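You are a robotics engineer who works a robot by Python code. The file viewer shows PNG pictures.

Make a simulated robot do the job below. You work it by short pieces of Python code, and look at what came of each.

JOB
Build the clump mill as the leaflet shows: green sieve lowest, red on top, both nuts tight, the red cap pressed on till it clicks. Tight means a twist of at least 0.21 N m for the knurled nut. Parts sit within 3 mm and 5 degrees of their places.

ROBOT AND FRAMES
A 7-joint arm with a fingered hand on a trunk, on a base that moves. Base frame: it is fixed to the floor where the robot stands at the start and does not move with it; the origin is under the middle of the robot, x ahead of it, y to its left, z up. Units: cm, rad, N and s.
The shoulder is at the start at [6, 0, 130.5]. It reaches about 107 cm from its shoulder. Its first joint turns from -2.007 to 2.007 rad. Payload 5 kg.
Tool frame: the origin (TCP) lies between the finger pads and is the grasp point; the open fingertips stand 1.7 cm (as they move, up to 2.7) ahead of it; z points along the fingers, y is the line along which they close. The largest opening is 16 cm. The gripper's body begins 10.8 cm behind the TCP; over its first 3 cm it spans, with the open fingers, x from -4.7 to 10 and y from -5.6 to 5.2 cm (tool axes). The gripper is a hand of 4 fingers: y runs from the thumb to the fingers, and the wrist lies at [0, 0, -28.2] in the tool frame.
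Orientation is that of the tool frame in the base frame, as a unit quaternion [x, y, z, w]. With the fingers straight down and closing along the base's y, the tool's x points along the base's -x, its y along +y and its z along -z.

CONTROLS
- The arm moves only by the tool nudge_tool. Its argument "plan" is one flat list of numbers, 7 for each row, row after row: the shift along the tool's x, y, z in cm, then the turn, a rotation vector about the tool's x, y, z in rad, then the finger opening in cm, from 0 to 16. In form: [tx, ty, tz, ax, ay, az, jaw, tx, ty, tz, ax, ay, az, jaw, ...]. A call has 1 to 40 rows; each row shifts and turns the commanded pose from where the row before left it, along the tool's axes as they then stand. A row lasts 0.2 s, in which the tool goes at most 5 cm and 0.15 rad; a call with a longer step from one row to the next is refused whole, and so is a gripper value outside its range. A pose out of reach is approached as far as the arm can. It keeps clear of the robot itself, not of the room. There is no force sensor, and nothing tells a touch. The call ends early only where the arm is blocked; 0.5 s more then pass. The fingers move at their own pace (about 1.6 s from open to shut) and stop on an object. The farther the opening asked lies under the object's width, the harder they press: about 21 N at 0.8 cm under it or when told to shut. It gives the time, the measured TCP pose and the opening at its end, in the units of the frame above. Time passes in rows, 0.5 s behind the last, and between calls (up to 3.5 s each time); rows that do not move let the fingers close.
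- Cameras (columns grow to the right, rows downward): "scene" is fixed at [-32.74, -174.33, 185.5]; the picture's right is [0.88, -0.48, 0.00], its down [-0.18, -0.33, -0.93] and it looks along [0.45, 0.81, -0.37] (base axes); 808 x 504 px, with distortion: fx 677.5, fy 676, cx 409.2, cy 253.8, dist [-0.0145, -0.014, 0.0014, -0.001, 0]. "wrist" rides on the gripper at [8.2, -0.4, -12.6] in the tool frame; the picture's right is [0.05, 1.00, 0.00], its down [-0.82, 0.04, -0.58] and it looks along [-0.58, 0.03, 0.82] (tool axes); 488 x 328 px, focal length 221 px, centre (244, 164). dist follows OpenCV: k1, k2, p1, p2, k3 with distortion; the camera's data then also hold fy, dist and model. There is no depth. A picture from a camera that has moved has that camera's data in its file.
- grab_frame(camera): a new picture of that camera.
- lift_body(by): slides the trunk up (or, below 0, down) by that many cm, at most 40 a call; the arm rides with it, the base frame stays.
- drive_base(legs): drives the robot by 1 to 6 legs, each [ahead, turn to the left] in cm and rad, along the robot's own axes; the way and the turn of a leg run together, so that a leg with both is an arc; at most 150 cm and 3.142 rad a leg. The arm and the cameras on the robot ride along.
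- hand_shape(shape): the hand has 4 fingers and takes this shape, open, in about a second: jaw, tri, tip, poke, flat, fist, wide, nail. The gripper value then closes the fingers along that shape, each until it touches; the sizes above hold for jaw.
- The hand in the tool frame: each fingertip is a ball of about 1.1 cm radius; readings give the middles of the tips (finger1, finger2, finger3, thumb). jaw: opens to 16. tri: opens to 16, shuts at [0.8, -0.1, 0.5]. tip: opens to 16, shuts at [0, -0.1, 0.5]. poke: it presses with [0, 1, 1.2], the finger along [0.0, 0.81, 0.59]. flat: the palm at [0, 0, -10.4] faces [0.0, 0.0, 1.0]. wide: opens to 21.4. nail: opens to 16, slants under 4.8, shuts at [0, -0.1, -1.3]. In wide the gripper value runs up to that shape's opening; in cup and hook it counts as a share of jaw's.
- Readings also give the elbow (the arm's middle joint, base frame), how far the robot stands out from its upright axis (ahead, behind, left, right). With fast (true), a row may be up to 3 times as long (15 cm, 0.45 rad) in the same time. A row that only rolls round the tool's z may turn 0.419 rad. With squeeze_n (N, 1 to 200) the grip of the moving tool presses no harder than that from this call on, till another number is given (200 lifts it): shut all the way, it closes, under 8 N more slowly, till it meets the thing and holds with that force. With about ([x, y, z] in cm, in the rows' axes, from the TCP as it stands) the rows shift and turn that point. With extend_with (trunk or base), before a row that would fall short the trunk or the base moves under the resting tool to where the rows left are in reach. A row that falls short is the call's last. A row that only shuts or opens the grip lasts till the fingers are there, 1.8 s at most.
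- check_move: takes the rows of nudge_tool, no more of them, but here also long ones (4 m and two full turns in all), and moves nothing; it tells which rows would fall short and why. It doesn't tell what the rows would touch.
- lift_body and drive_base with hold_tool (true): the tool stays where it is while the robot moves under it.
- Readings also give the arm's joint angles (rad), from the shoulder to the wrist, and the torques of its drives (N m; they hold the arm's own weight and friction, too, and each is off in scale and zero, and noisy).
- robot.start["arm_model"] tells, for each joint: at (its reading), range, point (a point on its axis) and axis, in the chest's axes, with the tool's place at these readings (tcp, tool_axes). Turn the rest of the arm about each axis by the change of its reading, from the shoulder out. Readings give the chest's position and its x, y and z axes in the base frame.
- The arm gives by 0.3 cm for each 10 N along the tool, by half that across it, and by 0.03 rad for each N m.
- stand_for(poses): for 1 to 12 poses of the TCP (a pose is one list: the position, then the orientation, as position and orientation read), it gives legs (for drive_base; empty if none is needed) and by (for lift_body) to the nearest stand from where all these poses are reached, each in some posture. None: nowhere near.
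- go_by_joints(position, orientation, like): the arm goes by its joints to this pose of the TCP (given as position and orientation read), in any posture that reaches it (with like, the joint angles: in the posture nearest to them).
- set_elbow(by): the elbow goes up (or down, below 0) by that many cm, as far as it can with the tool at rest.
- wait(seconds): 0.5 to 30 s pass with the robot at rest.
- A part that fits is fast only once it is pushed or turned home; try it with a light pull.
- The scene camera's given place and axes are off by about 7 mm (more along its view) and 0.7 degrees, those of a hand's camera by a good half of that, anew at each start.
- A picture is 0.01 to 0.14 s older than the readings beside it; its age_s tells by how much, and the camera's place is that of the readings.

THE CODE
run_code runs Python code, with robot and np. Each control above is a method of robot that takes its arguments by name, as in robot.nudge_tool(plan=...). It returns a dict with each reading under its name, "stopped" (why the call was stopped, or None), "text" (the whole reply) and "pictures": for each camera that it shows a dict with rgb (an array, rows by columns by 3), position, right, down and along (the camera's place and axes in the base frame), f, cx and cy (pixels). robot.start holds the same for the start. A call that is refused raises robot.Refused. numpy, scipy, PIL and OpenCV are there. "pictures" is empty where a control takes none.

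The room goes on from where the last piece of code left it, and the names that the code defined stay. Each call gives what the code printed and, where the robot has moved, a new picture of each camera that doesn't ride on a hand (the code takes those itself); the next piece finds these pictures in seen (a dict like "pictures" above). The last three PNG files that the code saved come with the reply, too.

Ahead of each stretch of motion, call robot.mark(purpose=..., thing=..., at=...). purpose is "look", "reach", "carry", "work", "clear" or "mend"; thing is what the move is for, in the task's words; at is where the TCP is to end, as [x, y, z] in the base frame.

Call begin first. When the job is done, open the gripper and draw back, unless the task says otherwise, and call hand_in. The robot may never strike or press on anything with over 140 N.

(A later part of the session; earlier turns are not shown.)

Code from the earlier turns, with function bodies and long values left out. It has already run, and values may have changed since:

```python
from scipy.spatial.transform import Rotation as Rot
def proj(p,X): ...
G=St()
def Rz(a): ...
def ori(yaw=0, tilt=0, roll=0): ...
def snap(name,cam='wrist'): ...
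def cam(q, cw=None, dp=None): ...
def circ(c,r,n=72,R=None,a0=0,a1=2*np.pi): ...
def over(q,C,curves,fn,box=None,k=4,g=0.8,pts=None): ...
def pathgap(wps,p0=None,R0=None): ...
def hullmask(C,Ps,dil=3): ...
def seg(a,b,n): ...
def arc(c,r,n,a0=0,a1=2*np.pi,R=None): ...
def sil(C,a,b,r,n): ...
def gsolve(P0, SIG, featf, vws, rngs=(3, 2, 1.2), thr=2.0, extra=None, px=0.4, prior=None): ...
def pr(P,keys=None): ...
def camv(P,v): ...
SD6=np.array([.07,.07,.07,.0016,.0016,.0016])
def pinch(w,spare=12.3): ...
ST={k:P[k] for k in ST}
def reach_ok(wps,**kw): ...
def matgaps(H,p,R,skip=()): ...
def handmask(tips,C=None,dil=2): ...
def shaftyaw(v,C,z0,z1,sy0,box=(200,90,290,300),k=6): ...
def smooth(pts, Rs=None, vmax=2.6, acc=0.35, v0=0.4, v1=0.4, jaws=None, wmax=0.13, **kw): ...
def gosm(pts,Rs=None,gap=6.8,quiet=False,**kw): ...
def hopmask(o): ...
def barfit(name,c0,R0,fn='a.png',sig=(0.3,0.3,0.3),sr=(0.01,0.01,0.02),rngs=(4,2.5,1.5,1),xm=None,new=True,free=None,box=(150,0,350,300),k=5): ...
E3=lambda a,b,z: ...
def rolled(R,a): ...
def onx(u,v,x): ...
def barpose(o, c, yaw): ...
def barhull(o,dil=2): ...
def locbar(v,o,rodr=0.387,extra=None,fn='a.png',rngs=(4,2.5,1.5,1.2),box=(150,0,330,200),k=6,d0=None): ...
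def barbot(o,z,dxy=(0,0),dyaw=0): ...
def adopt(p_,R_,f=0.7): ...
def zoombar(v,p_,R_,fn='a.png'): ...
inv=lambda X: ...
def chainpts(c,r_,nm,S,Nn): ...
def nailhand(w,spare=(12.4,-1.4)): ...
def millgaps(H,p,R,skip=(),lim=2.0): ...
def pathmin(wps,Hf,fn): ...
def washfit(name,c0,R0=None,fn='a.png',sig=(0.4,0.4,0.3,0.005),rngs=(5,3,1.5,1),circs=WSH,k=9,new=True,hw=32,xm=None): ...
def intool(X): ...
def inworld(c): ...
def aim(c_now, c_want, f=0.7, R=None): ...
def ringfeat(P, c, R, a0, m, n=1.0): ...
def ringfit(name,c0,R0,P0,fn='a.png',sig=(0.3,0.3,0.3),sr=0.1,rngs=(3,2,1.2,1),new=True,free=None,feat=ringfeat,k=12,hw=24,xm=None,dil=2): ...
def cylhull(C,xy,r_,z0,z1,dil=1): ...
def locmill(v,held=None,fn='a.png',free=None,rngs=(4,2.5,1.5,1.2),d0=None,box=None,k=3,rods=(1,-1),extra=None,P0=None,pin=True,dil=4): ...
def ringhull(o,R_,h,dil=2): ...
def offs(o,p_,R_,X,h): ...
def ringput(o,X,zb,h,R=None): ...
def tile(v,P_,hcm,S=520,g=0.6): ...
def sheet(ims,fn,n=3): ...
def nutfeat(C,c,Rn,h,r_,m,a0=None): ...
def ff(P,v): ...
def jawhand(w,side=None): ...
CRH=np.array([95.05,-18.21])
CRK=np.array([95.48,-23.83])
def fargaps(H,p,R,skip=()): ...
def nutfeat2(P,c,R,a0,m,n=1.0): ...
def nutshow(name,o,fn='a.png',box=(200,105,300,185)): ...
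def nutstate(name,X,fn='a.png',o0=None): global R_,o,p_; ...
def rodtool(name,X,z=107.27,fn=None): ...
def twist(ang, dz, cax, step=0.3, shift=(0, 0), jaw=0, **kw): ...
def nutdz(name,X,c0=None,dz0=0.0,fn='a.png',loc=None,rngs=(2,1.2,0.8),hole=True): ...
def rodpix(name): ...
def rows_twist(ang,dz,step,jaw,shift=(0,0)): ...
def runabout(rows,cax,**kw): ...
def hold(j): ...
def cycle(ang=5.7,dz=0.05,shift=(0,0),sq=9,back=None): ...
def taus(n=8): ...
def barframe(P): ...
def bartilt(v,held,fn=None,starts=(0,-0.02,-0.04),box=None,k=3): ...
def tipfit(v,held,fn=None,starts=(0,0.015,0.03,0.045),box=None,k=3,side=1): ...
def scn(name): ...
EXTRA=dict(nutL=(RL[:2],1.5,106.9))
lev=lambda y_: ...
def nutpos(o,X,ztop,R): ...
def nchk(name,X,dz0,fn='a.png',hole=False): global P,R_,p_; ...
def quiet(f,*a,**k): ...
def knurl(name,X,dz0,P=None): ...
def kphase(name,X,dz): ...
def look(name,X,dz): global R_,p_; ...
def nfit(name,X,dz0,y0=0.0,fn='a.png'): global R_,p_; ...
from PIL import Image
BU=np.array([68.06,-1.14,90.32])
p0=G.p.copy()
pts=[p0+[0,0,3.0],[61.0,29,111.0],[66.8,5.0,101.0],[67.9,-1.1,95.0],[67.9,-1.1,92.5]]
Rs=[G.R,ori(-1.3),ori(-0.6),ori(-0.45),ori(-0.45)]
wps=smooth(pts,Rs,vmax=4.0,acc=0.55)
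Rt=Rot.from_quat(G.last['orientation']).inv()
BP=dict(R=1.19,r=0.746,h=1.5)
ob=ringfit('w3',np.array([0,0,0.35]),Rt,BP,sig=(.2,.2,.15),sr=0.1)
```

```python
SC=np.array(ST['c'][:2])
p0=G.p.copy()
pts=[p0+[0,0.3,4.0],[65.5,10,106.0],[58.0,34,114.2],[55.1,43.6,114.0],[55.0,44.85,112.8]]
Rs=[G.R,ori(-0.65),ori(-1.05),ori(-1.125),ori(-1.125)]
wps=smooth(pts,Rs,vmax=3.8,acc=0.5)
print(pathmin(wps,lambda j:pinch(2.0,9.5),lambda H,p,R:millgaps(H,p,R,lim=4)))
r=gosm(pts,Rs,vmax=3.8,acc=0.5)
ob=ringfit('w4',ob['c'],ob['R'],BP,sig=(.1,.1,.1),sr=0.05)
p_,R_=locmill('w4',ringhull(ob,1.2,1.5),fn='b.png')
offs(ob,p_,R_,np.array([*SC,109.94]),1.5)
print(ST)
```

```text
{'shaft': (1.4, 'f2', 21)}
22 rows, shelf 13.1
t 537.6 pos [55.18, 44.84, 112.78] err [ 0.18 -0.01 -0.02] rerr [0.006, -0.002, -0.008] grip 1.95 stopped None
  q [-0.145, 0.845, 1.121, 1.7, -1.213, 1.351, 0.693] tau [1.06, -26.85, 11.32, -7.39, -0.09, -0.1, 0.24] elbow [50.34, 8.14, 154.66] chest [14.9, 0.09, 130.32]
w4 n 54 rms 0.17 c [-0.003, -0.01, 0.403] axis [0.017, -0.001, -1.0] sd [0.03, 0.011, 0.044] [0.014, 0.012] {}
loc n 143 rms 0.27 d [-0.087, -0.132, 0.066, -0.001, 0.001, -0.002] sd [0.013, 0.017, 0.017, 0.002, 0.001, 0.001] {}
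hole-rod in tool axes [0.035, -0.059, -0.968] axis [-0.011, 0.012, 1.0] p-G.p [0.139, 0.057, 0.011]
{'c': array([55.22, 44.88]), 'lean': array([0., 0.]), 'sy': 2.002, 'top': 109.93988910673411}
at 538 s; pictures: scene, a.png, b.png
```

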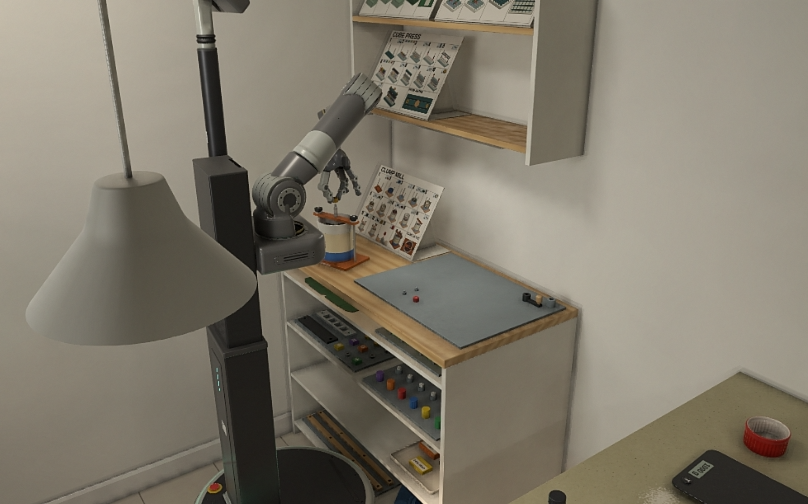

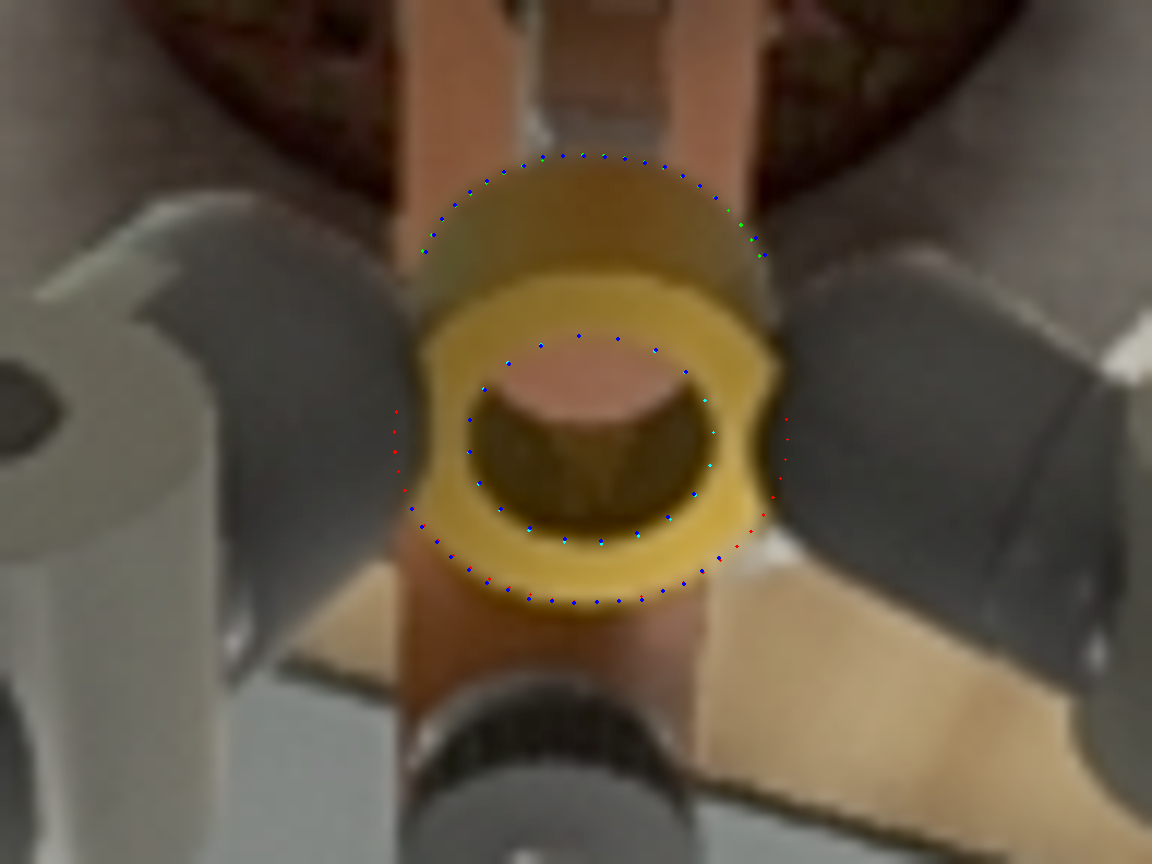

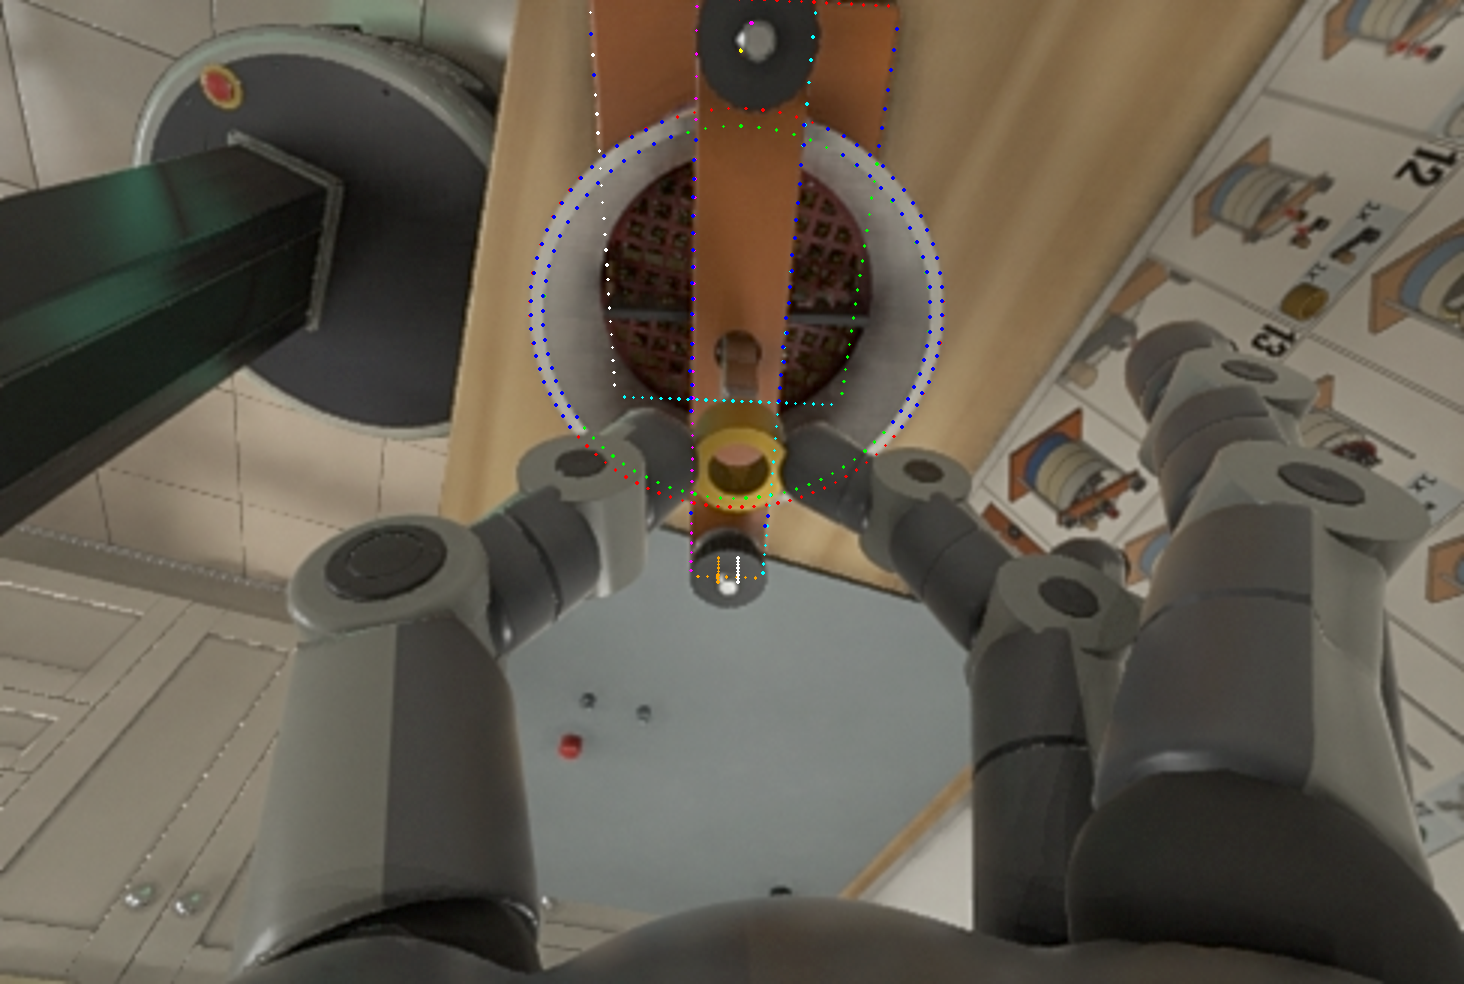

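```python
r=runabout([[-0.02,0.04,0.35,0,0,0,0],[-0.015,0.02,0.55,0,0,0,0],[0,0,0.5,0,0,0,0],[0,0,0.3,0,0,0,0]],(0,0))
ob=ringfit('w5',ob['c'],ob['R'],BP,sig=(.1,.1,.1),sr=0.05,feat=lambda P,c,R,a0,m:ringfeat(P,c,R,a0,m))
p_,R_=locmill('w5',ringhull(ob,1.2,1.5),fn=None)
offs(ob,p_,R_,np.array([*SC,108.94]),1.5)
P,im=shaftyaw('w5',locmill.C,105.5,108.4,2.002,box=(215,100,275,180),k=12)
im.save('b.png') if hasattr(im,'save') else Image.fromarray(im).save('b.png')
```

```text
t 538.7 pos [55.29, 44.89, 111.09] err [ 0.22  0.05 -0.01] rerr [0.006, -0.002, -0.008] grip 1.95 stopped None
  q [-0.155, 0.866, 1.098, 1.712, -1.225, 1.316, 0.719] tau [1.07, -26.08, 10.77, -6.73, -0.05, -0.04, 0.1] elbow [50.67, 8.44, 154.09] chest [14.92, 0.1, 130.32]
w5 n 55 rms 0.2 c [0.017, -0.005, 0.369] axis [0.008, 0.005, -1.0] sd [0.03, 0.011, 0.044] [0.014, 0.012] {}
loc n 139 rms 0.26 d [-0.103, -0.025, 0.013, -0.001, 0.002, -0.001] sd [0.01, 0.014, 0.016, 0.002, 0.001, 0.001] {}
hole-rod in tool axes [0.01, -0.047, -0.193] axis [-0.002, 0.005, 1.0] p-G.p [0.111, 0.016, -0.098]
n 50 rms 0.44 {'c': [55.229, 44.904], 'sy': 2.067, 'hw': 0.508, 'lean': [0.002, 0.001]}
{'c': array([0.04, 0.07]), 'sy': 0.014835123848119513, 'hw': 0.008003439681529058, 'lean': array([0., 0.])}
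at 539 s; pictures: scene, a.png, b.png
```

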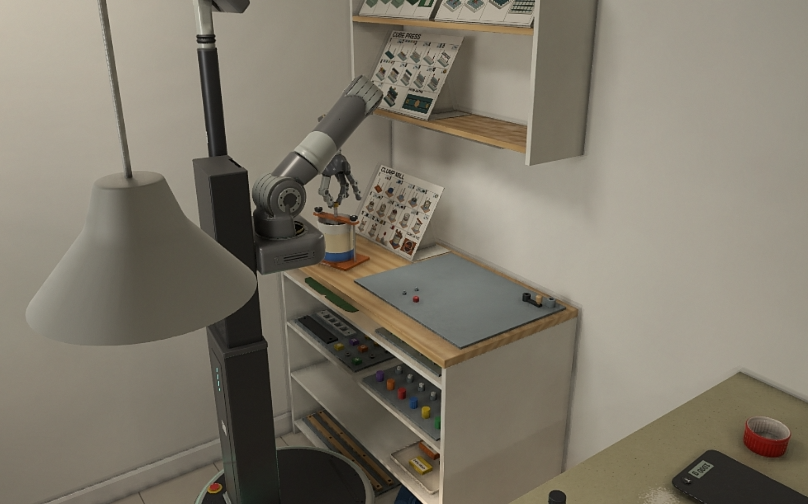

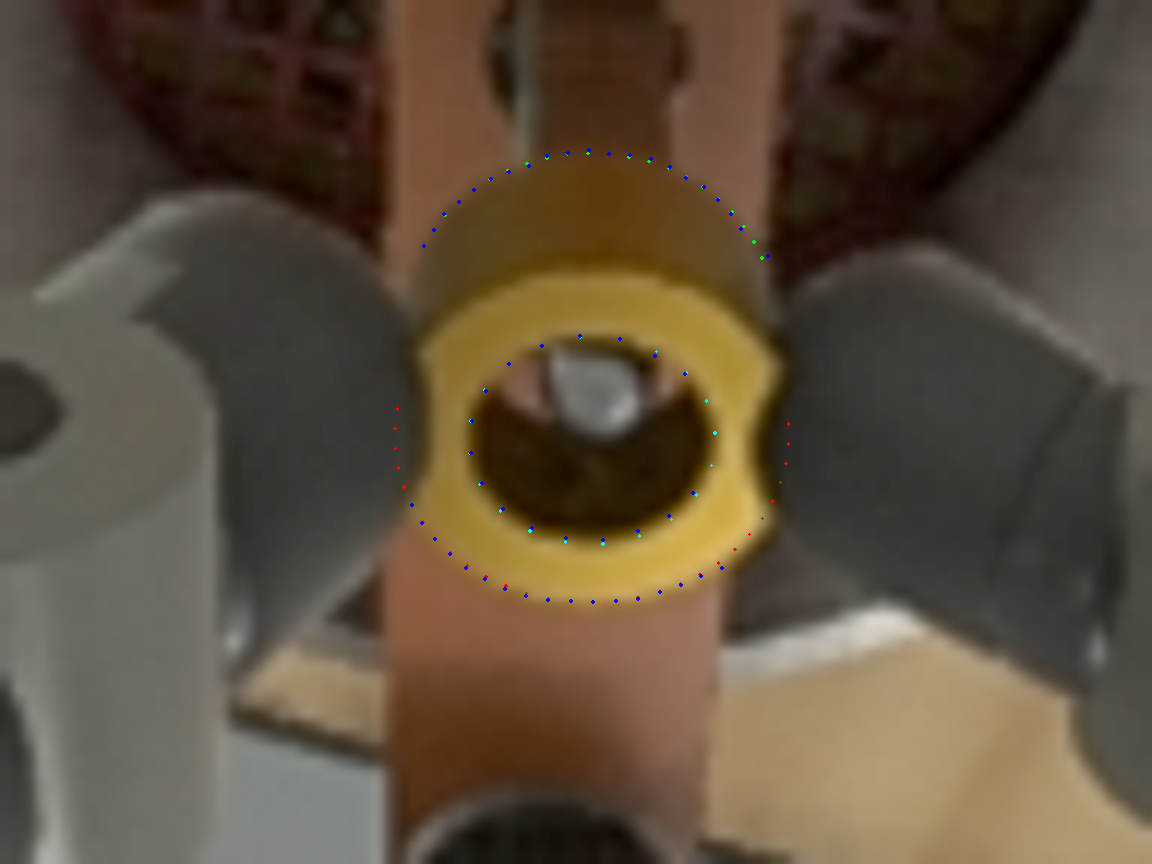

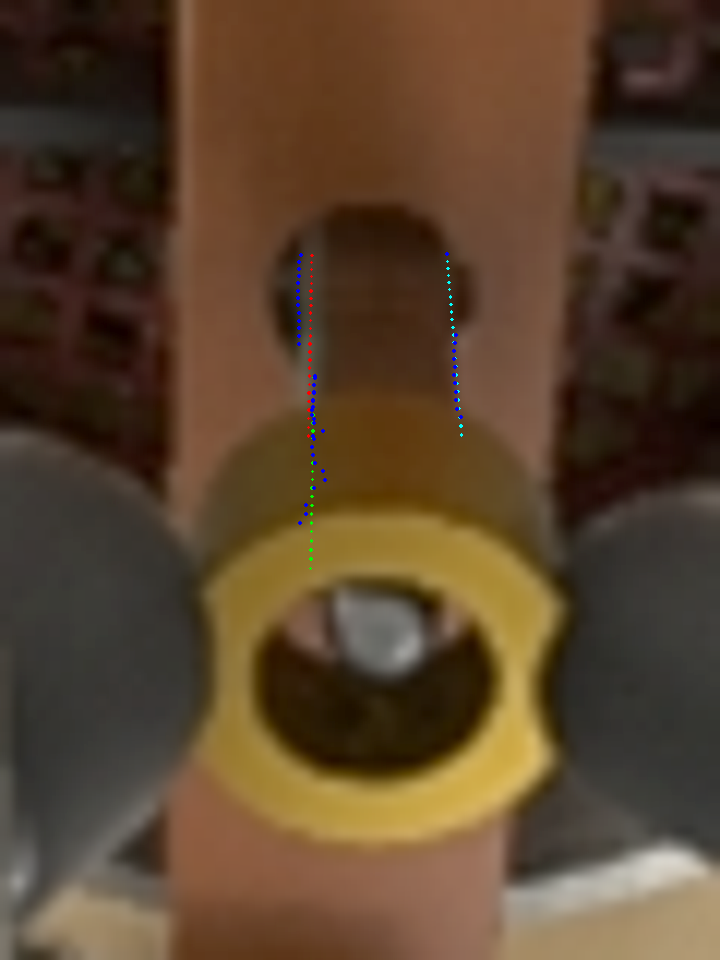

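```python
r=runabout([[0,0.04,0.15,0,0,0,0],[0,0,0.2,0,0,0,0],[0,0,0.25,0,0,0,0],[0,0,0.25,0,0,0,0]],(0,0))
ob=ringfit('w6',ob['c'],ob['R'],BP,sig=(.1,.1,.15),sr=0.05,feat=lambda P,c,R,a0,m:ringfeat(P,c,R,a0,m)[:2])
p_,R_=locmill('w6',ringhull(ob,1.2,1.5),fn=None)
offs(ob,p_,R_,np.array([*SC,105.2]),1.5)
```

```text
t 540.1 pos [55.28, 44.77, 110.28] err [ 0.17 -0.09  0.03] rerr [0.006, -0.002, -0.008] grip 1.95 stopped None
  q [-0.159, 0.876, 1.087, 1.716, -1.229, 1.3, 0.728] tau [0.66, -26.06, 10.64, -6.72, -0.24, -0.08, 0.19] elbow [50.87, 8.56, 153.68] chest [14.91, 0.07, 130.32]
w6 n 38 rms 0.17 c [0.038, -0.006, 0.32] axis [0.003, 0.004, -1.0] sd [0.055, 0.028, 0.052] [0.027, 0.037] {}
loc n 140 rms 0.17 d [-0.094, -0.164, 0.044, -0.001, 0.0, -0.0] sd [0.009, 0.012, 0.015, 0.002, 0.001, 0.001] {}
hole-rod in tool axes [-0.061, 0.01, -3.236] axis [-0.001, 0.001, 1.0] p-G.p [0.157, -0.076, 0.006]
at 540 s; pictures: scene, a.png
```

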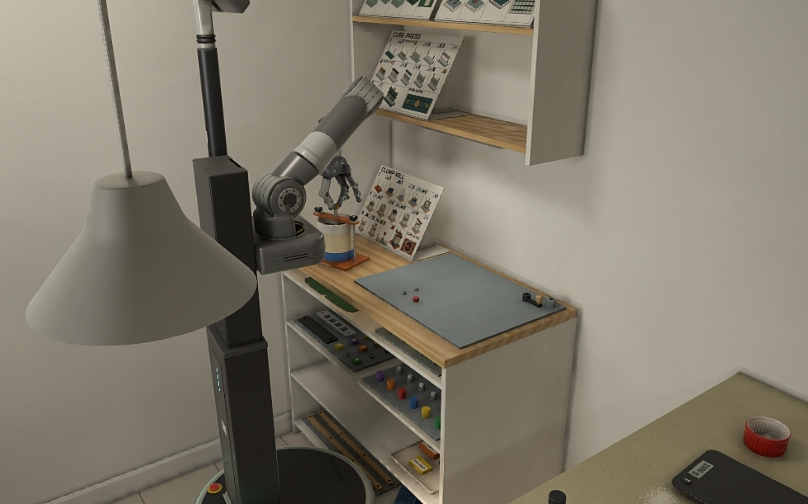

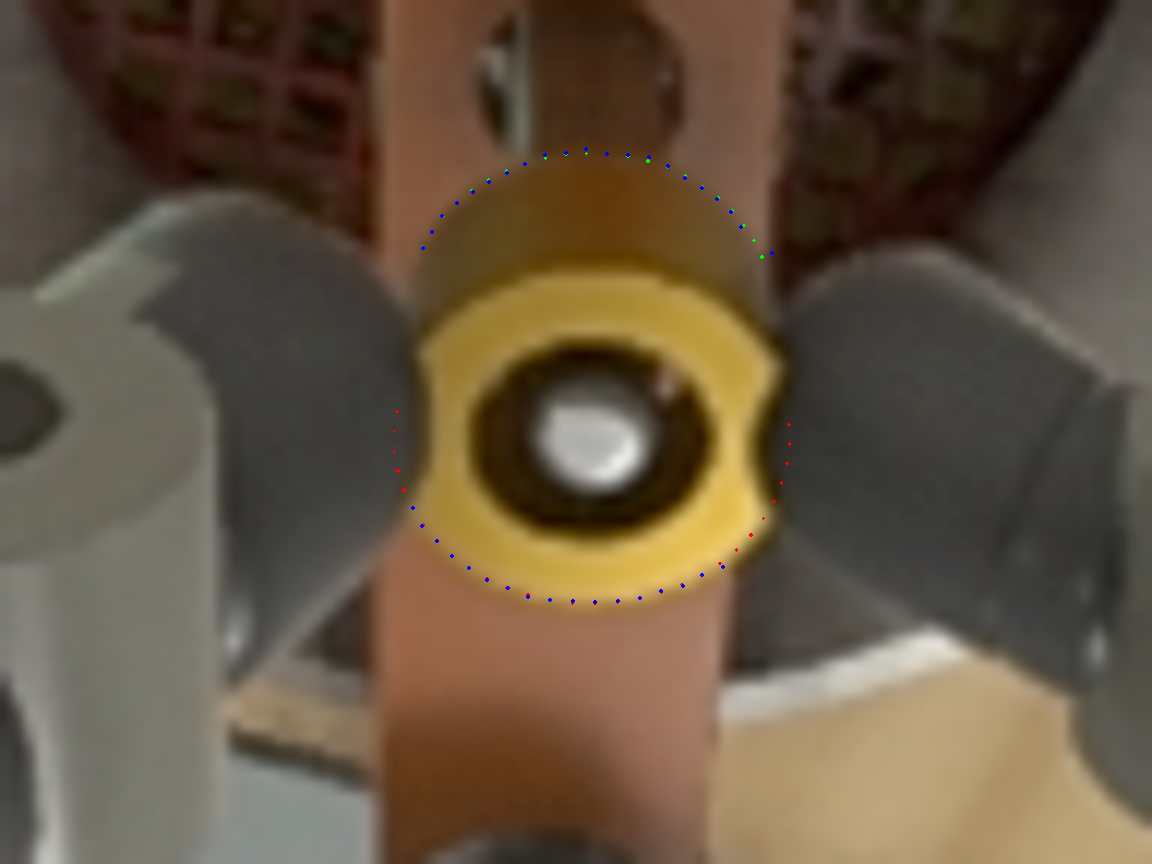

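```python
r=runabout([[0.03,0,0.4,0,0,0,0],[0.02,0,0.65,0,0,0,0],[0,0,0.75,0,0,0,0],[0,0,0.65,0,0,0,0],[0,0,0.4,0,0,0,0],[0,0,0.25,0,0,0,0]],(0,0))
ob=ringfit('w7',ob['c'],ob['R'],BP,sig=(.1,.1,.1),sr=0.03,feat=lambda P,c,R,a0,m:ringfeat(P,c,R,a0,m)[:2])
p_,R_=locmill('w7',ringhull(ob,1.2,1.5),fn=None)
offs(ob,p_,R_,np.array([*SC,105.2]),1.5)
```

```text
t 541.8 pos [55.33, 44.93, 107.15] err [0.25 0.02 0.  ] rerr [0.006, -0.002, -0.008] grip 1.95 stopped None
  q [-0.173, 0.927, 1.063, 1.73, -1.272, 1.255, 0.778] tau [1.08, -27.11, 11.09, -6.09, -0.25, 0.0, 0.07] elbow [51.98, 8.91, 152.11] chest [14.88, 0.1, 130.47]
w7 n 24 rms 0.28 c [0.054, -0.005, 0.258] axis [-0.001, 0.016, -1.0] sd [0.05, 0.023, 0.058] [0.021, 0.027] {}
loc n 138 rms 0.25 d [-0.092, 0.087, -0.013, -0.001, 0.001, -0.002] sd [0.005, 0.007, 0.011, 0.002, 0.001, 0.001] {}
hole-rod in tool axes [0.056, -0.021, -0.178] axis [0.012, 0.001, 1.0] p-G.p [0.138, -0.033, -0.015]
at 542 s; pictures: scene, a.png
```

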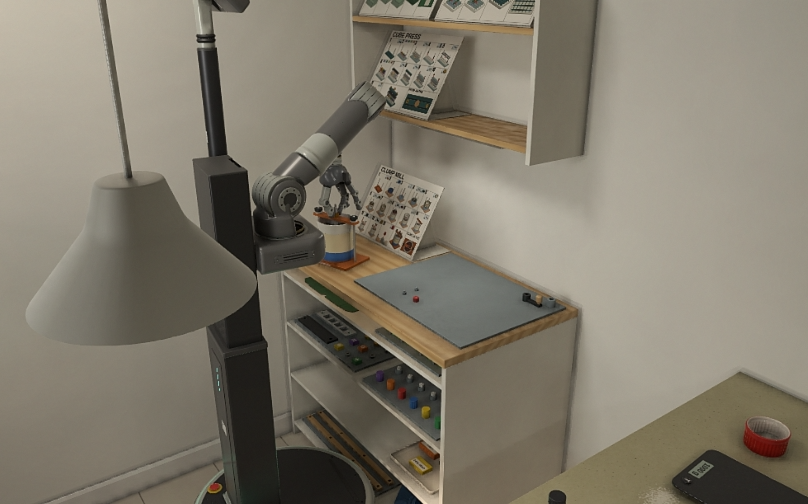

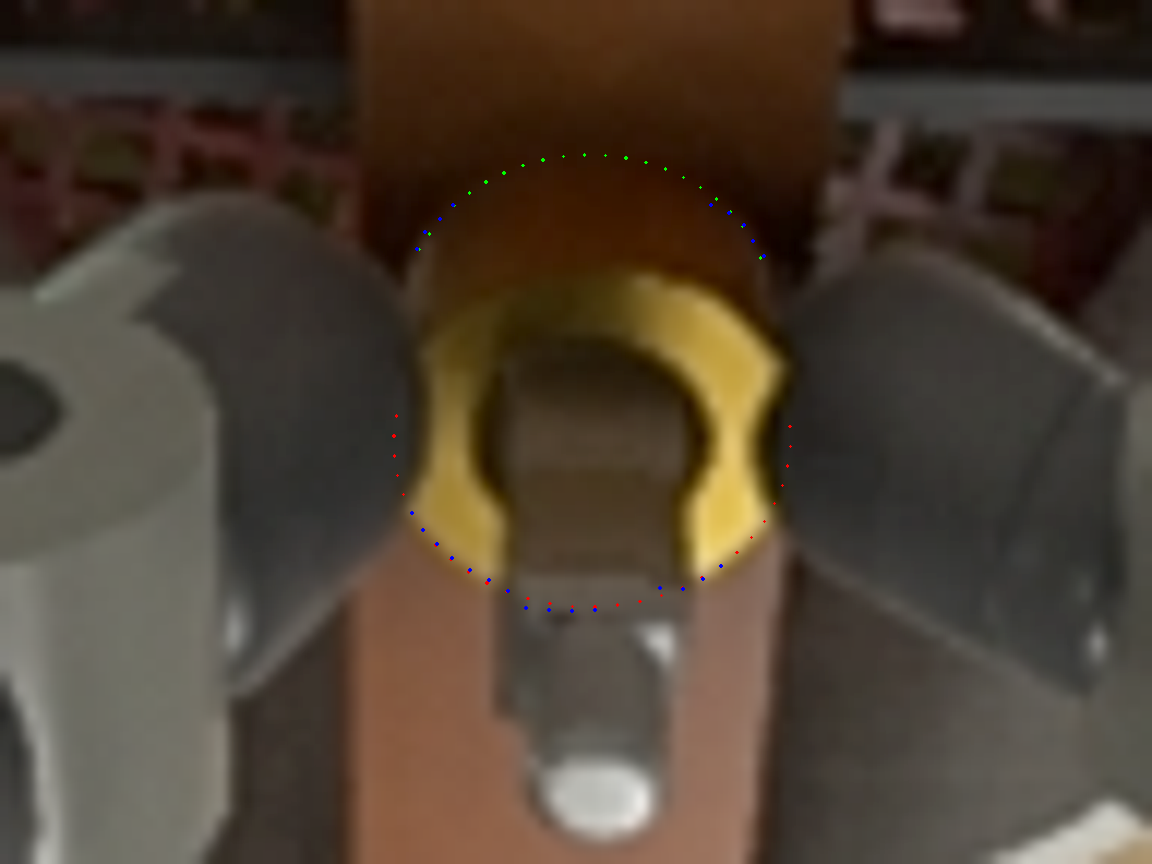

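```python
robot.mark(purpose='clear',thing='brass bush',at=[55.22,44.88,113])
r=runabout(hold(3.8),(0,0))
q=snap('w8')
p_,R_=locmill('w8',ringhull(ob,1.2,1.5),fn=None);Cw8=locmill.C
ims=[]
for k in('n1','m1','m2'):
    q=G.pics[k];C=cam(q);u,v=proj(C,np.array([[95.27,-21,90.5]]))[0];print(k,u,v,np.round(q['position'],1))
    im=Image.fromarray((255*(np.array(q['rgb'])/255.)**0.55).astype(np.uint8)).crop((int(u-60),int(v-45),int(u+60),int(v+45))).resize((840,630),Image.LANCZOS);ims.append(im)
q=G.pics['w8'];ims.append(Image.fromarray((255*(np.array(q['rgb'])/255.)**0.7).astype(np.uint8)).crop((186,115,306,205)).resize((840,630),Image.LANCZOS))
S=Image.new('RGB',(1680,1260))
for i,im in enumerate(ims): S.paste(im,(840*(i%2),630*(i//2)))
S.save('a.png')
print(CRH,CRK,[k for k in G.pics][:60])
```

```text
t 543.3 pos [55.33, 44.92, 107.17] err [0.25 0.01 0.02] rerr [0.007, -0.004, -0.008] grip 3.68 stopped None
  q [-0.173, 0.927, 1.063, 1.73, -1.272, 1.255, 0.778] tau [0.69, -26.29, 10.82, -6.51, -0.15, -0.01, 0.1] elbow [51.98, 8.91, 152.11] chest [14.88, 0.1, 130.47]
loc n 148 rms 0.28 d [-0.089, 0.078, -0.01, -0.001, 0.001, -0.001] sd [0.005, 0.007, 0.011, 0.002, 0.001, 0.001] {}
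n1 235.74909745748798 194.33819370442953 [ 85.9 -32.3 106.3]
m1 184.36423415173195 91.88785254751538 [ 89.5 -17.1 104.8]
m2 176.8773128118318 104.35975739753465 [ 89.6 -17.  102.6]
[ 95.05 -18.21] [ 95.48 -23.83] ['W0', 'S0', 'A', 'S1', 'B', 'C', 'L1', 'D', 'Sa', 'E', 'F', 'G', 'H', 'I', 'J', 'J2', 'K', 'M', 'N0', 'N', 'O', 'So', 'P', 'Sp', 'Q', 'R', 'Sr', 'T', 'U', 'V', 'W', 'X', 'Y', 'Z', 'Sz', 'A2', 'now', 'r2a', 'r2b', 'r2c', 'r2d', 'r2e', 'r2f', 'r2g', 'r2h', 'r2i', 'g1a', 'g1b', 'g1c', 'g1d', 'g1e', 'g1f', 'y1', 'y2', 'y3', 'y4', 'y5', 'y6', 'y7', 'y8']
at 543 s; pictures: scene, a.png
```

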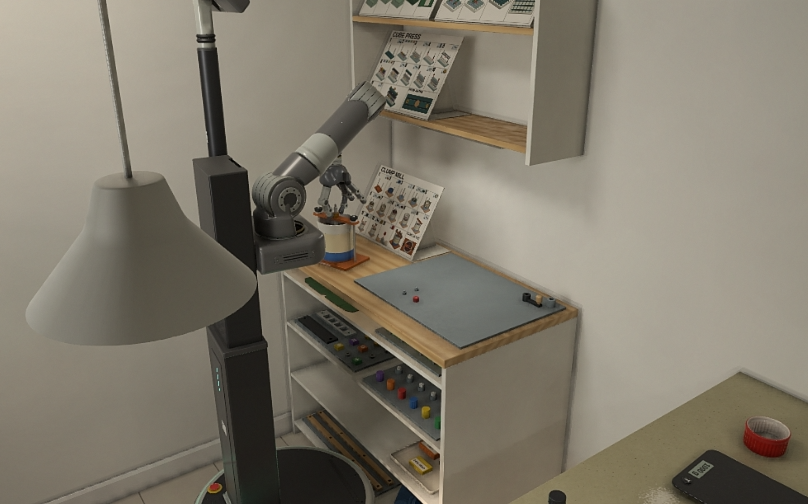

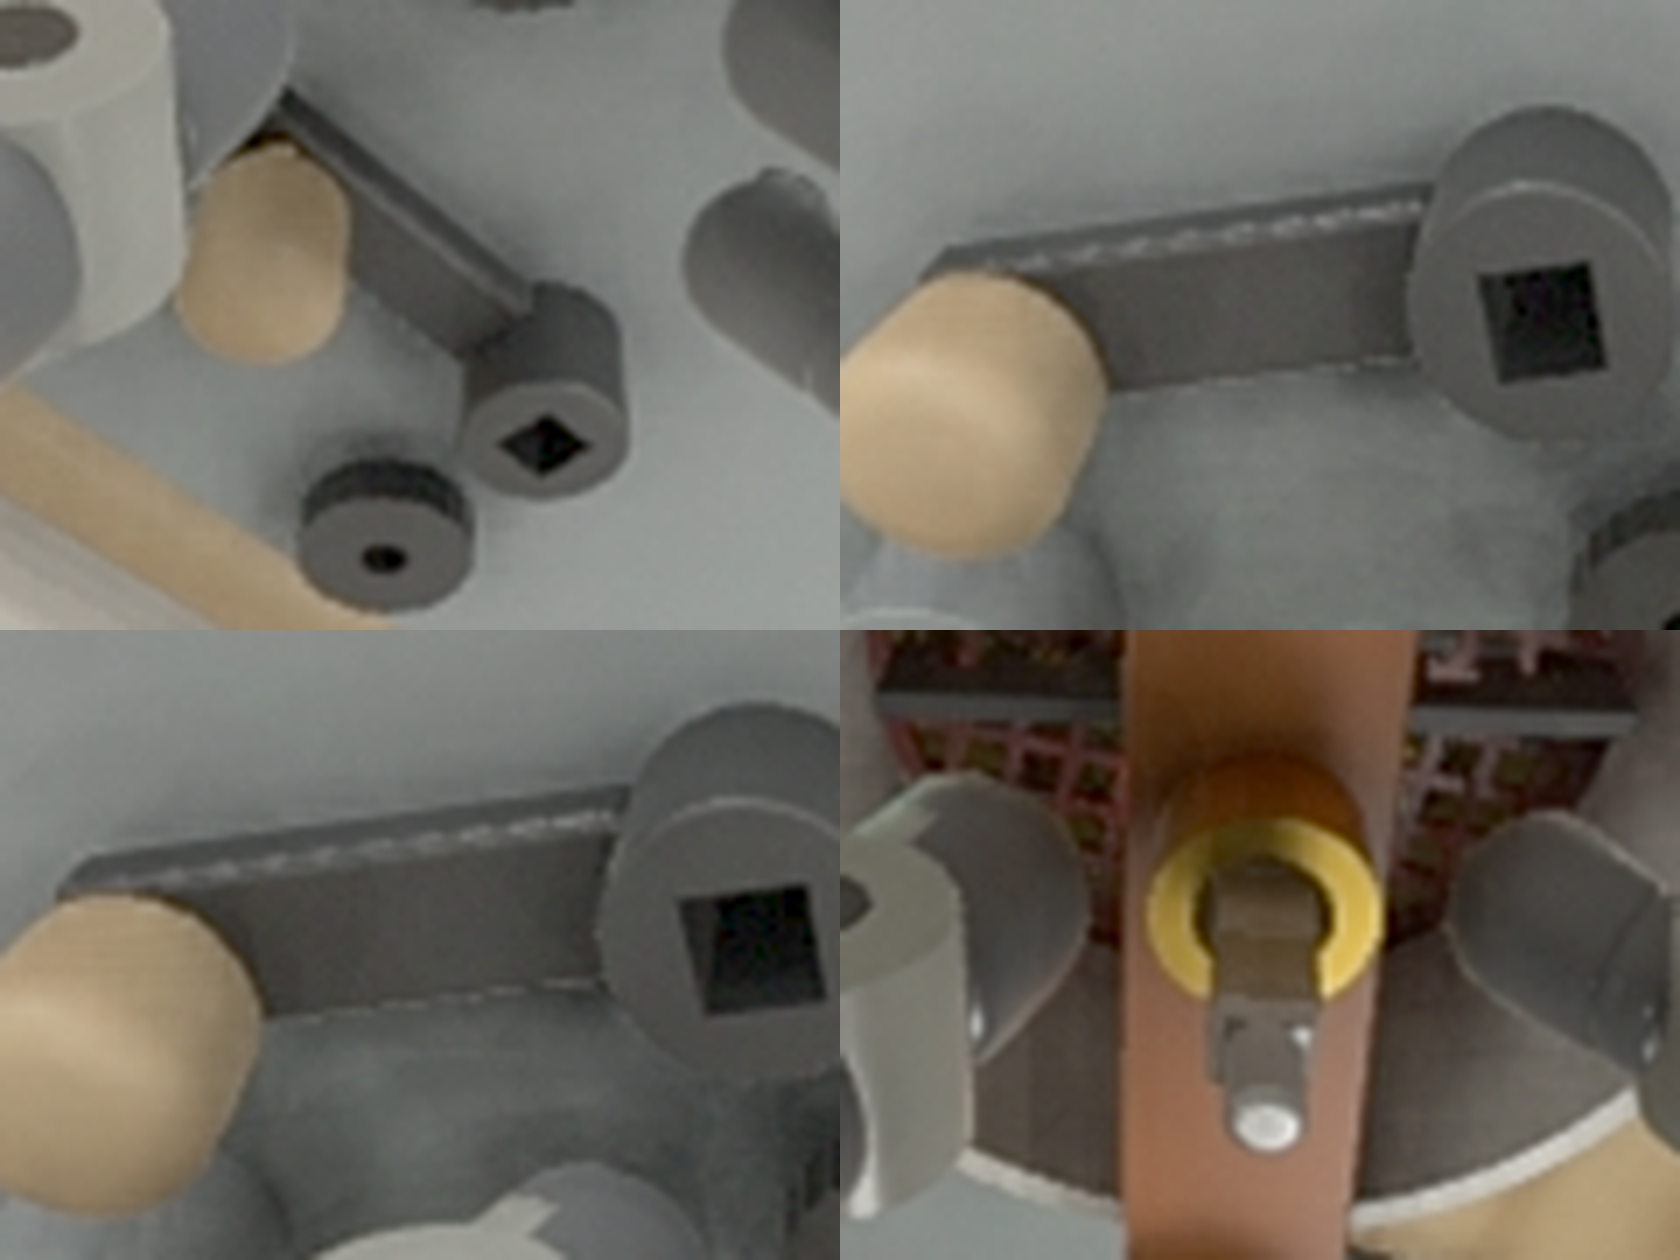

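```python
def crankframe(P,R0=None):
    R=(Rz(0) if R0 is None else R0)*Rot.from_rotvec(P['rv']);return P['c'],R
def crankhulls(C,P,c,R,dil=2):
    W=lambda X:c+R.apply(np.array(X,float))
    hub=hullmask(C,[np.vstack([W(circ([0,0,0],P['R'],24)),W(circ([0,0,P['h']],P['R'],24))])],dil)
    knob=hullmask(C,[np.vstack([W(circ([P['L'],0,P['za']],P['rk'],24)),W(circ([P['L'],0,P['zk']],P['rk'],24))])],dil)
    arm=hullmask(C,[W([[x,y,z] for x in(0,P['Le']) for y in(-P['w'],P['w']) for z in(P['z0'],P['za'])])],dil)
    return hub,knob,arm
def crankfeat(P,C,c,R,m,masks,hole=True):
    hub,knob,arm=masks;W=lambda X:c+R.apply(np.array(X,float));cl=R.inv().apply(C['position']-c);a0=np.arctan2(cl[1],cl[0]);s=crankfeat.s
    F=[(*arc(W([0,0,P['h']]),P['R'],36,R=R),None,m|knob),(*arc(W([0,0,0]),P['R'],16,crankfeat.a0-1.1,crankfeat.a0+1.1,R=R),None,m|arm|knob)]
    F+=[(a,b,None,m|arm|knob) for a,b in sil(C,W([0,0,0.3]),W([0,0,P['h']-0.2]),P['R'],6)]
    h=P['hs']
    if hole:
        for k in range(4):
            Rk=Rz(k*np.pi/2);F.append((*seg(W(Rk.apply([h,-h*0.75,0])+[0,0,P['h']]),W(Rk.apply([h,h*0.75,0])+[0,0,P['h']]),6),None,m))
    F.append((*seg(W([1.3,-s*P['w'],P['za']]),W([P['Le']-0.1,-s*P['w'],P['za']]),20),None,m|hub|knob))
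    F.append((*seg(W([1.3,s*P['w'],P['z0']]),W([P['Le']-0.1,s*P['w'],P['z0']]),20),None,m|hub|knob))
    F+=[(a,b,None,m|hub) for a,b in sil(C,W([P['L'],0,P['za']+0.5]),W([P['L'],0,P['zk']-0.6]),P['rk'],10)]
    return F
CK=dict(c=np.array([95.05,-18.21,88.7]),rv=np.zeros(3),R=1.25,h=2.1,hs=0.54,w=0.75,z0=0.0,za=0.6,L=5.6,Le=6.4,rk=1.1,zk=3.9)
R0k=Rz(-np.pi/2+0.1)
VW=['n1','m1','m2'];MS={}
def ffk(P,v):
    C=camv(P,v);c,R=crankframe(P,R0k)
    cl=R0k.inv().apply(cam(G.pics[v])['position']-CK['c']);crankfeat.a0=np.arctan2(cl[1],cl[0]);crankfeat.s=np.sign(cl[1])
    if v not in MS: MS[v]=(handmask(G.pics[v]['tips'],dil=3),crankhulls(C,P,c,R))
    return C,crankfeat(P,C,c,R,*MS[v])
P=dict(CK,**{'d'+v:np.zeros(6) for v in VW})
for it in range(2):
    MS={}
    P=gsolve({k:v for k,v in P.items() if k[0]!='_'},dict(c=np.array([.3,.3,.1]),rv=np.array([.003,.003,.1]),R=.05,h=.2,hs=.05,w=.1,za=.3,L=.3,rk=.1,**{'d'+v:SD6*1.2 for v in VW}),ffk,VW,rngs=(4,3,2,1.2) if it==0 else (2,1.2),prior={'d'+v:np.zeros(6) for v in VW});pr(P)
ims=[]
for v in VW:
    C,F=ffk(P,v);u,w_=proj(C,np.array([[95.27,-21,90.5]]))[0]
    ims.append(over(G.pics[v],C,[f[0] for f in F],None,(int(u-72),int(w_-50),int(u+72),int(w_+50)),6,g=0.55,pts=P['_pts'][v]))
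sheet(ims,'a.png',2)
```

```text
n 315 rms 0.25 {'c': [95.075, -18.203, 88.759], 'rv': [0.0, -0.002, 0.033], 'R': 1.293, 'h': 2.171, 'hs': 0.545, 'w': 0.739, 'za': 0.771, 'L': 5.518, 'rk': 1.045, 'dn1': [-0.0982, 0.0122, 0.1102, 0.0011, 0.0002, 0.0001], 'dm1': [0.0323, 0.0526, -0.0597, -0.0002, 0.0001, 0.0007], 'dm2': [0.064, -0.0654, -0.0919, 0.0004, -0.0006, -0.0004]}
n 322 rms 0.25 {'c': [95.069, -18.211, 88.782], 'rv': [0.001, -0.004, 0.033], 'R': 1.292, 'h': 2.172, 'hs': 0.544, 'w': 0.738, 'za': 0.77, 'L': 5.511, 'rk': 1.045, 'dn1': [-0.0935, 0.0267, 0.1128, 0.0011, 0.0002, 0.0002], 'dm1': [0.0312, 0.0456, -0.0499, -0.0002, 0.0, 0.0007], 'dm2': [0.0628, -0.0716, -0.0795, 0.0004, -0.0005, -0.0004]}
at 543 s; pictures: a.png
```

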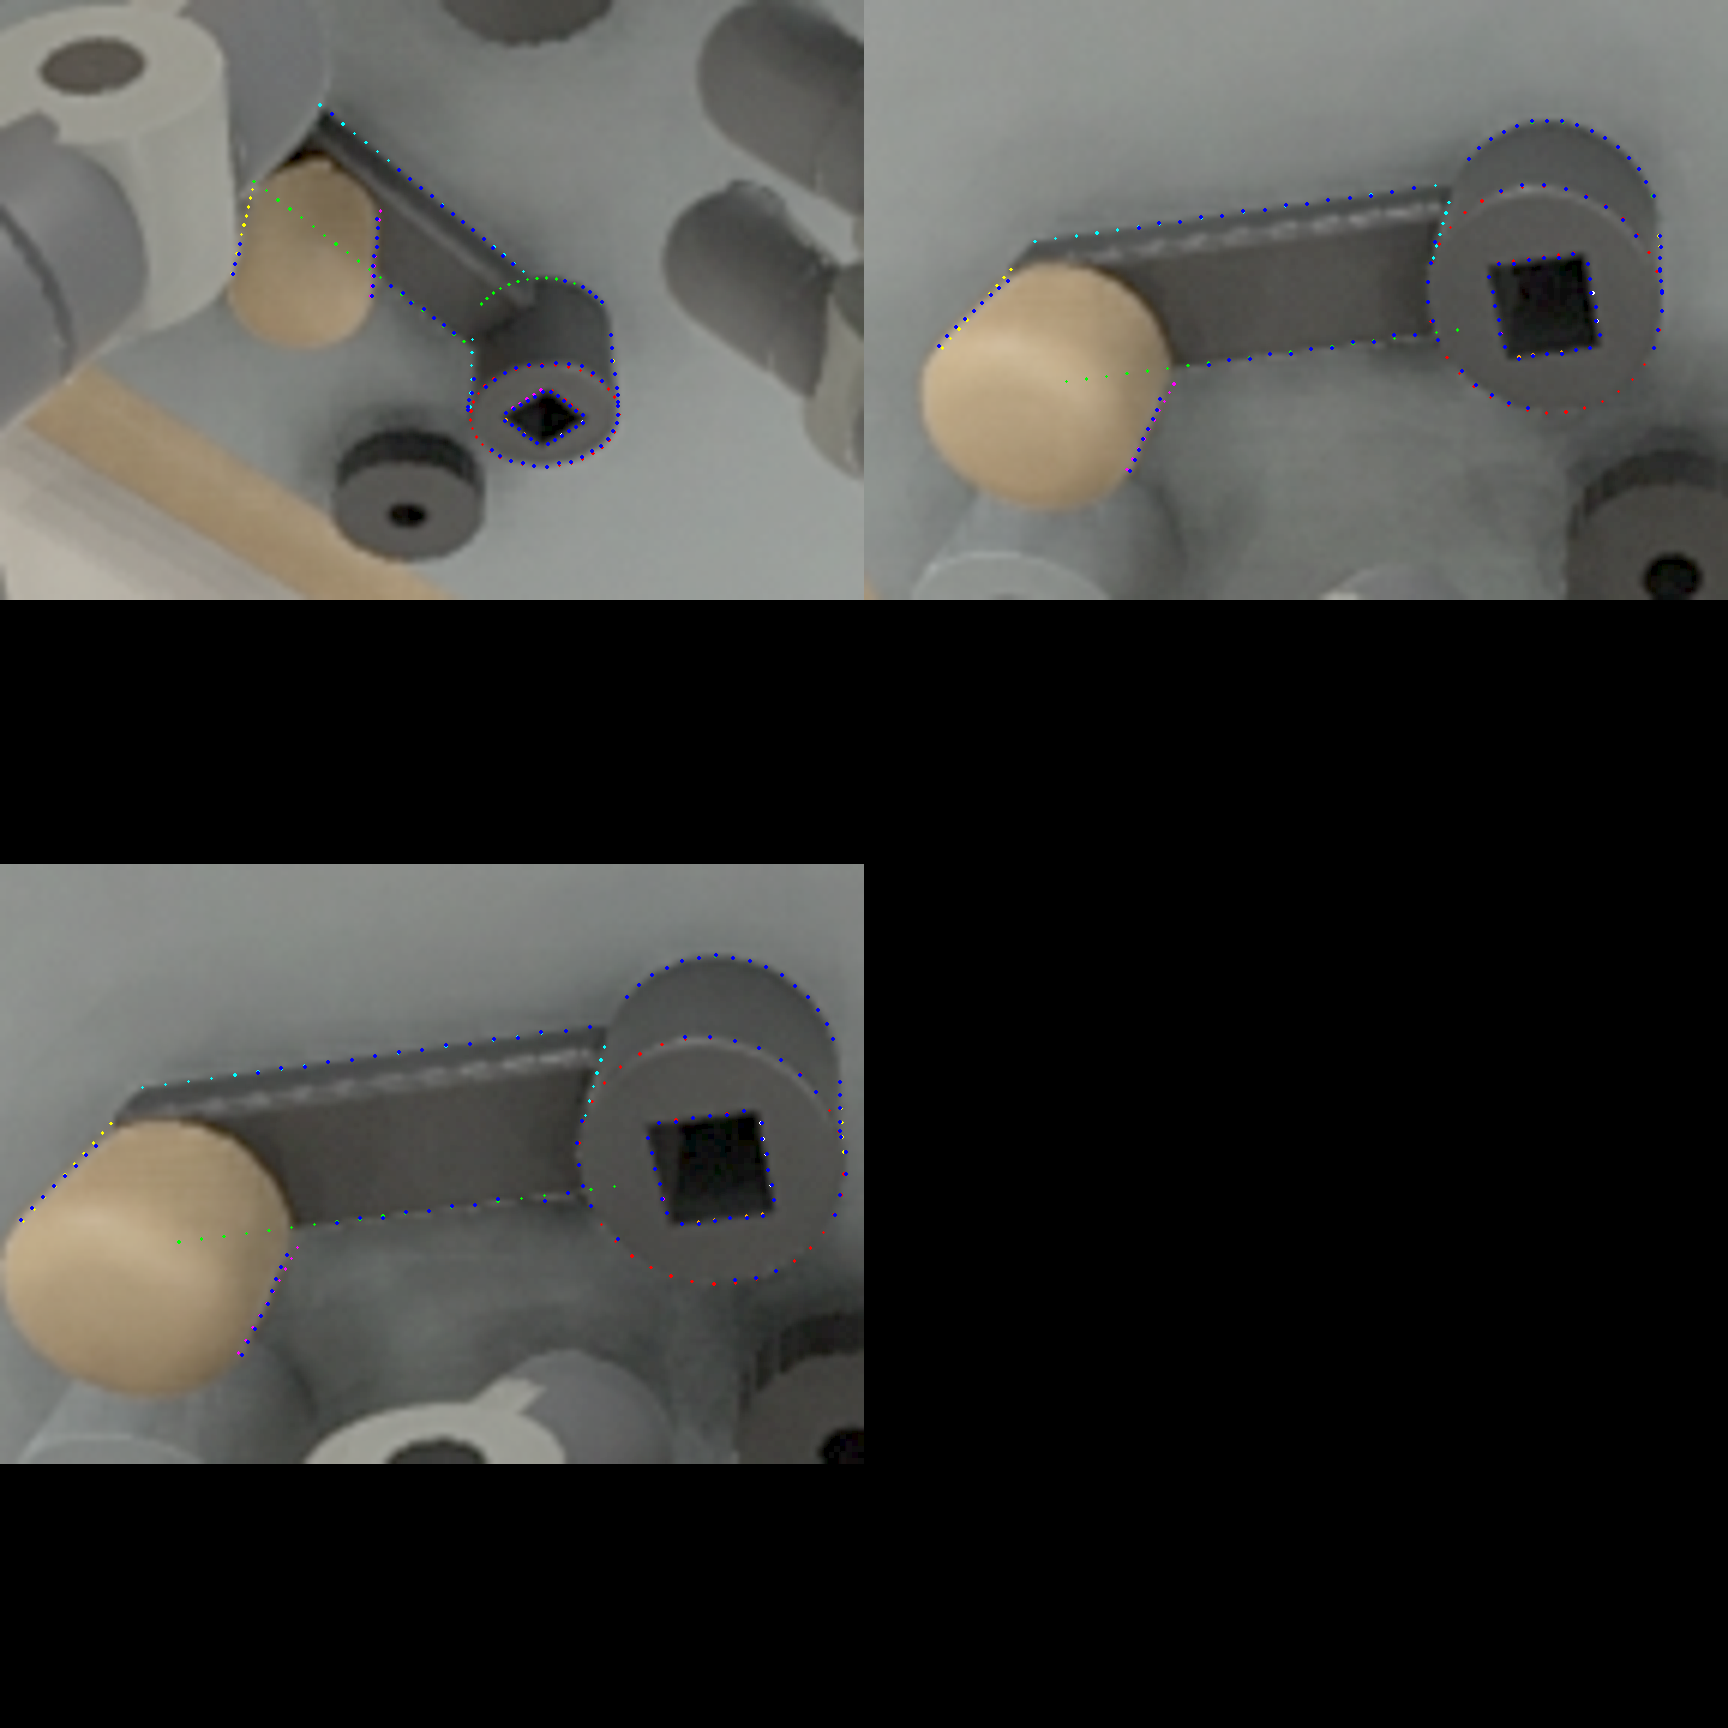

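```python
CK={k:P[k] for k in CK};CK['Le']=6.5;CK['zk']=3.8
cK,RK=crankframe(CK,R0k);print(cK,RK.as_rotvec())
# shaft yaw from the shoulder's edges in w8
def shfeat(P,C,m=None):
    R=Rz(P['sy']);c=np.array([*P['c'],0.]);h=P['hw'];F=[]
    cl=R.inv().apply(C['position']-c)
    for k in range(4):
        Rk=R*Rz(k*np.pi/2);n=Rk.apply([1,0,0])
        F.append((*seg(c+Rk.apply([h-0.03,-h*.8,108.92]),c+Rk.apply([h-0.03,h*.8,108.92]),6),None,m))
    return F
q=G.pics['w8']
over(q,Cw8,[f[0] for f in shfeat(dict(sy=2.002,c=SC,hw=.49),Cw8)]+[circ([*SC,109.94],.27,16),circ([*SC,106.7],1.19,36)],'a.png',(226,140,266,202),20,g=0.7)
pG=cK+RK.apply([2.625,0,0]);pG[2]=91.1;YG=0.133;print(pG)
p0=G.p.copy()
pts=[p0+[0,0,5.6],[58,35,113.2],[70,8,104],[86,-13,96.3],[pG[0]-1.2,pG[1]+0.6,95.2],[pG[0]-0.25,pG[1],92.8]]
Rs=[G.R,ori(-1.0),ori(-0.45),ori(0.05),ori(YG),ori(YG)]
jaws=[3.8,4.5,7,9.4,9.4,9.4]
wps=smooth(pts,Rs,vmax=4.0,acc=0.55,jaws=jaws)
EXTRA['bush']=(SC,1.2,106.7)
print(len(wps),pathgap(wps))
print(pathmin(wps,lambda j:pinch(j),lambda H,p,R:millgaps(H,p,R)),pathmin(wps,lambda j:pinch(j),lambda H,p,R:fargaps(H,p,R,('nut1','nut2'))))
print(fargaps(pinch(9.4),pG,ori(YG),('nut1','nut2')))
print(reach_ok(wps[1::2]+[(pG,ori(YG),9.4)]))
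```

```text
[ 95.07 -18.21  88.78] [-0.   -0.   -1.44]
[ 95.42 -20.81  91.1 ]
29 (array([18.4, 18.2, 18. , 17.8, 17.7, 17.5, 17.3, 17.1, 16.8, 16.5, 16.2, 15.7, 15.3, 14.9, 14.4, 13.9, 13.5, 13.1, 12.7, 12.3, 12. , 11.8, 11.6, 11.4, 11.3,
       11.2, 11.1, 11. , 10.8, 10.6, 10.5, 10.2, 10.1,  9.8,  9.7,  9.5,  9.4,  9.2,  9.2,  9.1,  9.1,  9.1,  9.2,  9.5,  9.9, 10.4, 11.1, 13.1, 14.6, 15.1]), np.float64(77.75303286652046))
{'stack': (1.7, 'f2', 0), 'shaft': (1.0, 'f2', 0), 'bush': (0.5, 'f2', 0), 'bar': (1.09, 'f2', 0)} {'knob': (0.6, 'th', 27), 'hub': (1.2, 'f2', 28)}
{'hub': (0.7, 'f2'), 'knob': (0.7, 'th'), 'holder': (1.2, 'th'), 'arm5': (0.8, 'th')}
(True, 'every row is in reach\nfingertips at the last pose, as now bent (base frame): [[90.5, -9.2, 92.5], [94.7, -18.2, 90.4], [96.5, -8.5, 92.5], [95.4, -24.2, 90.6]]')
at 543 s; pictures: scene, a.png
```

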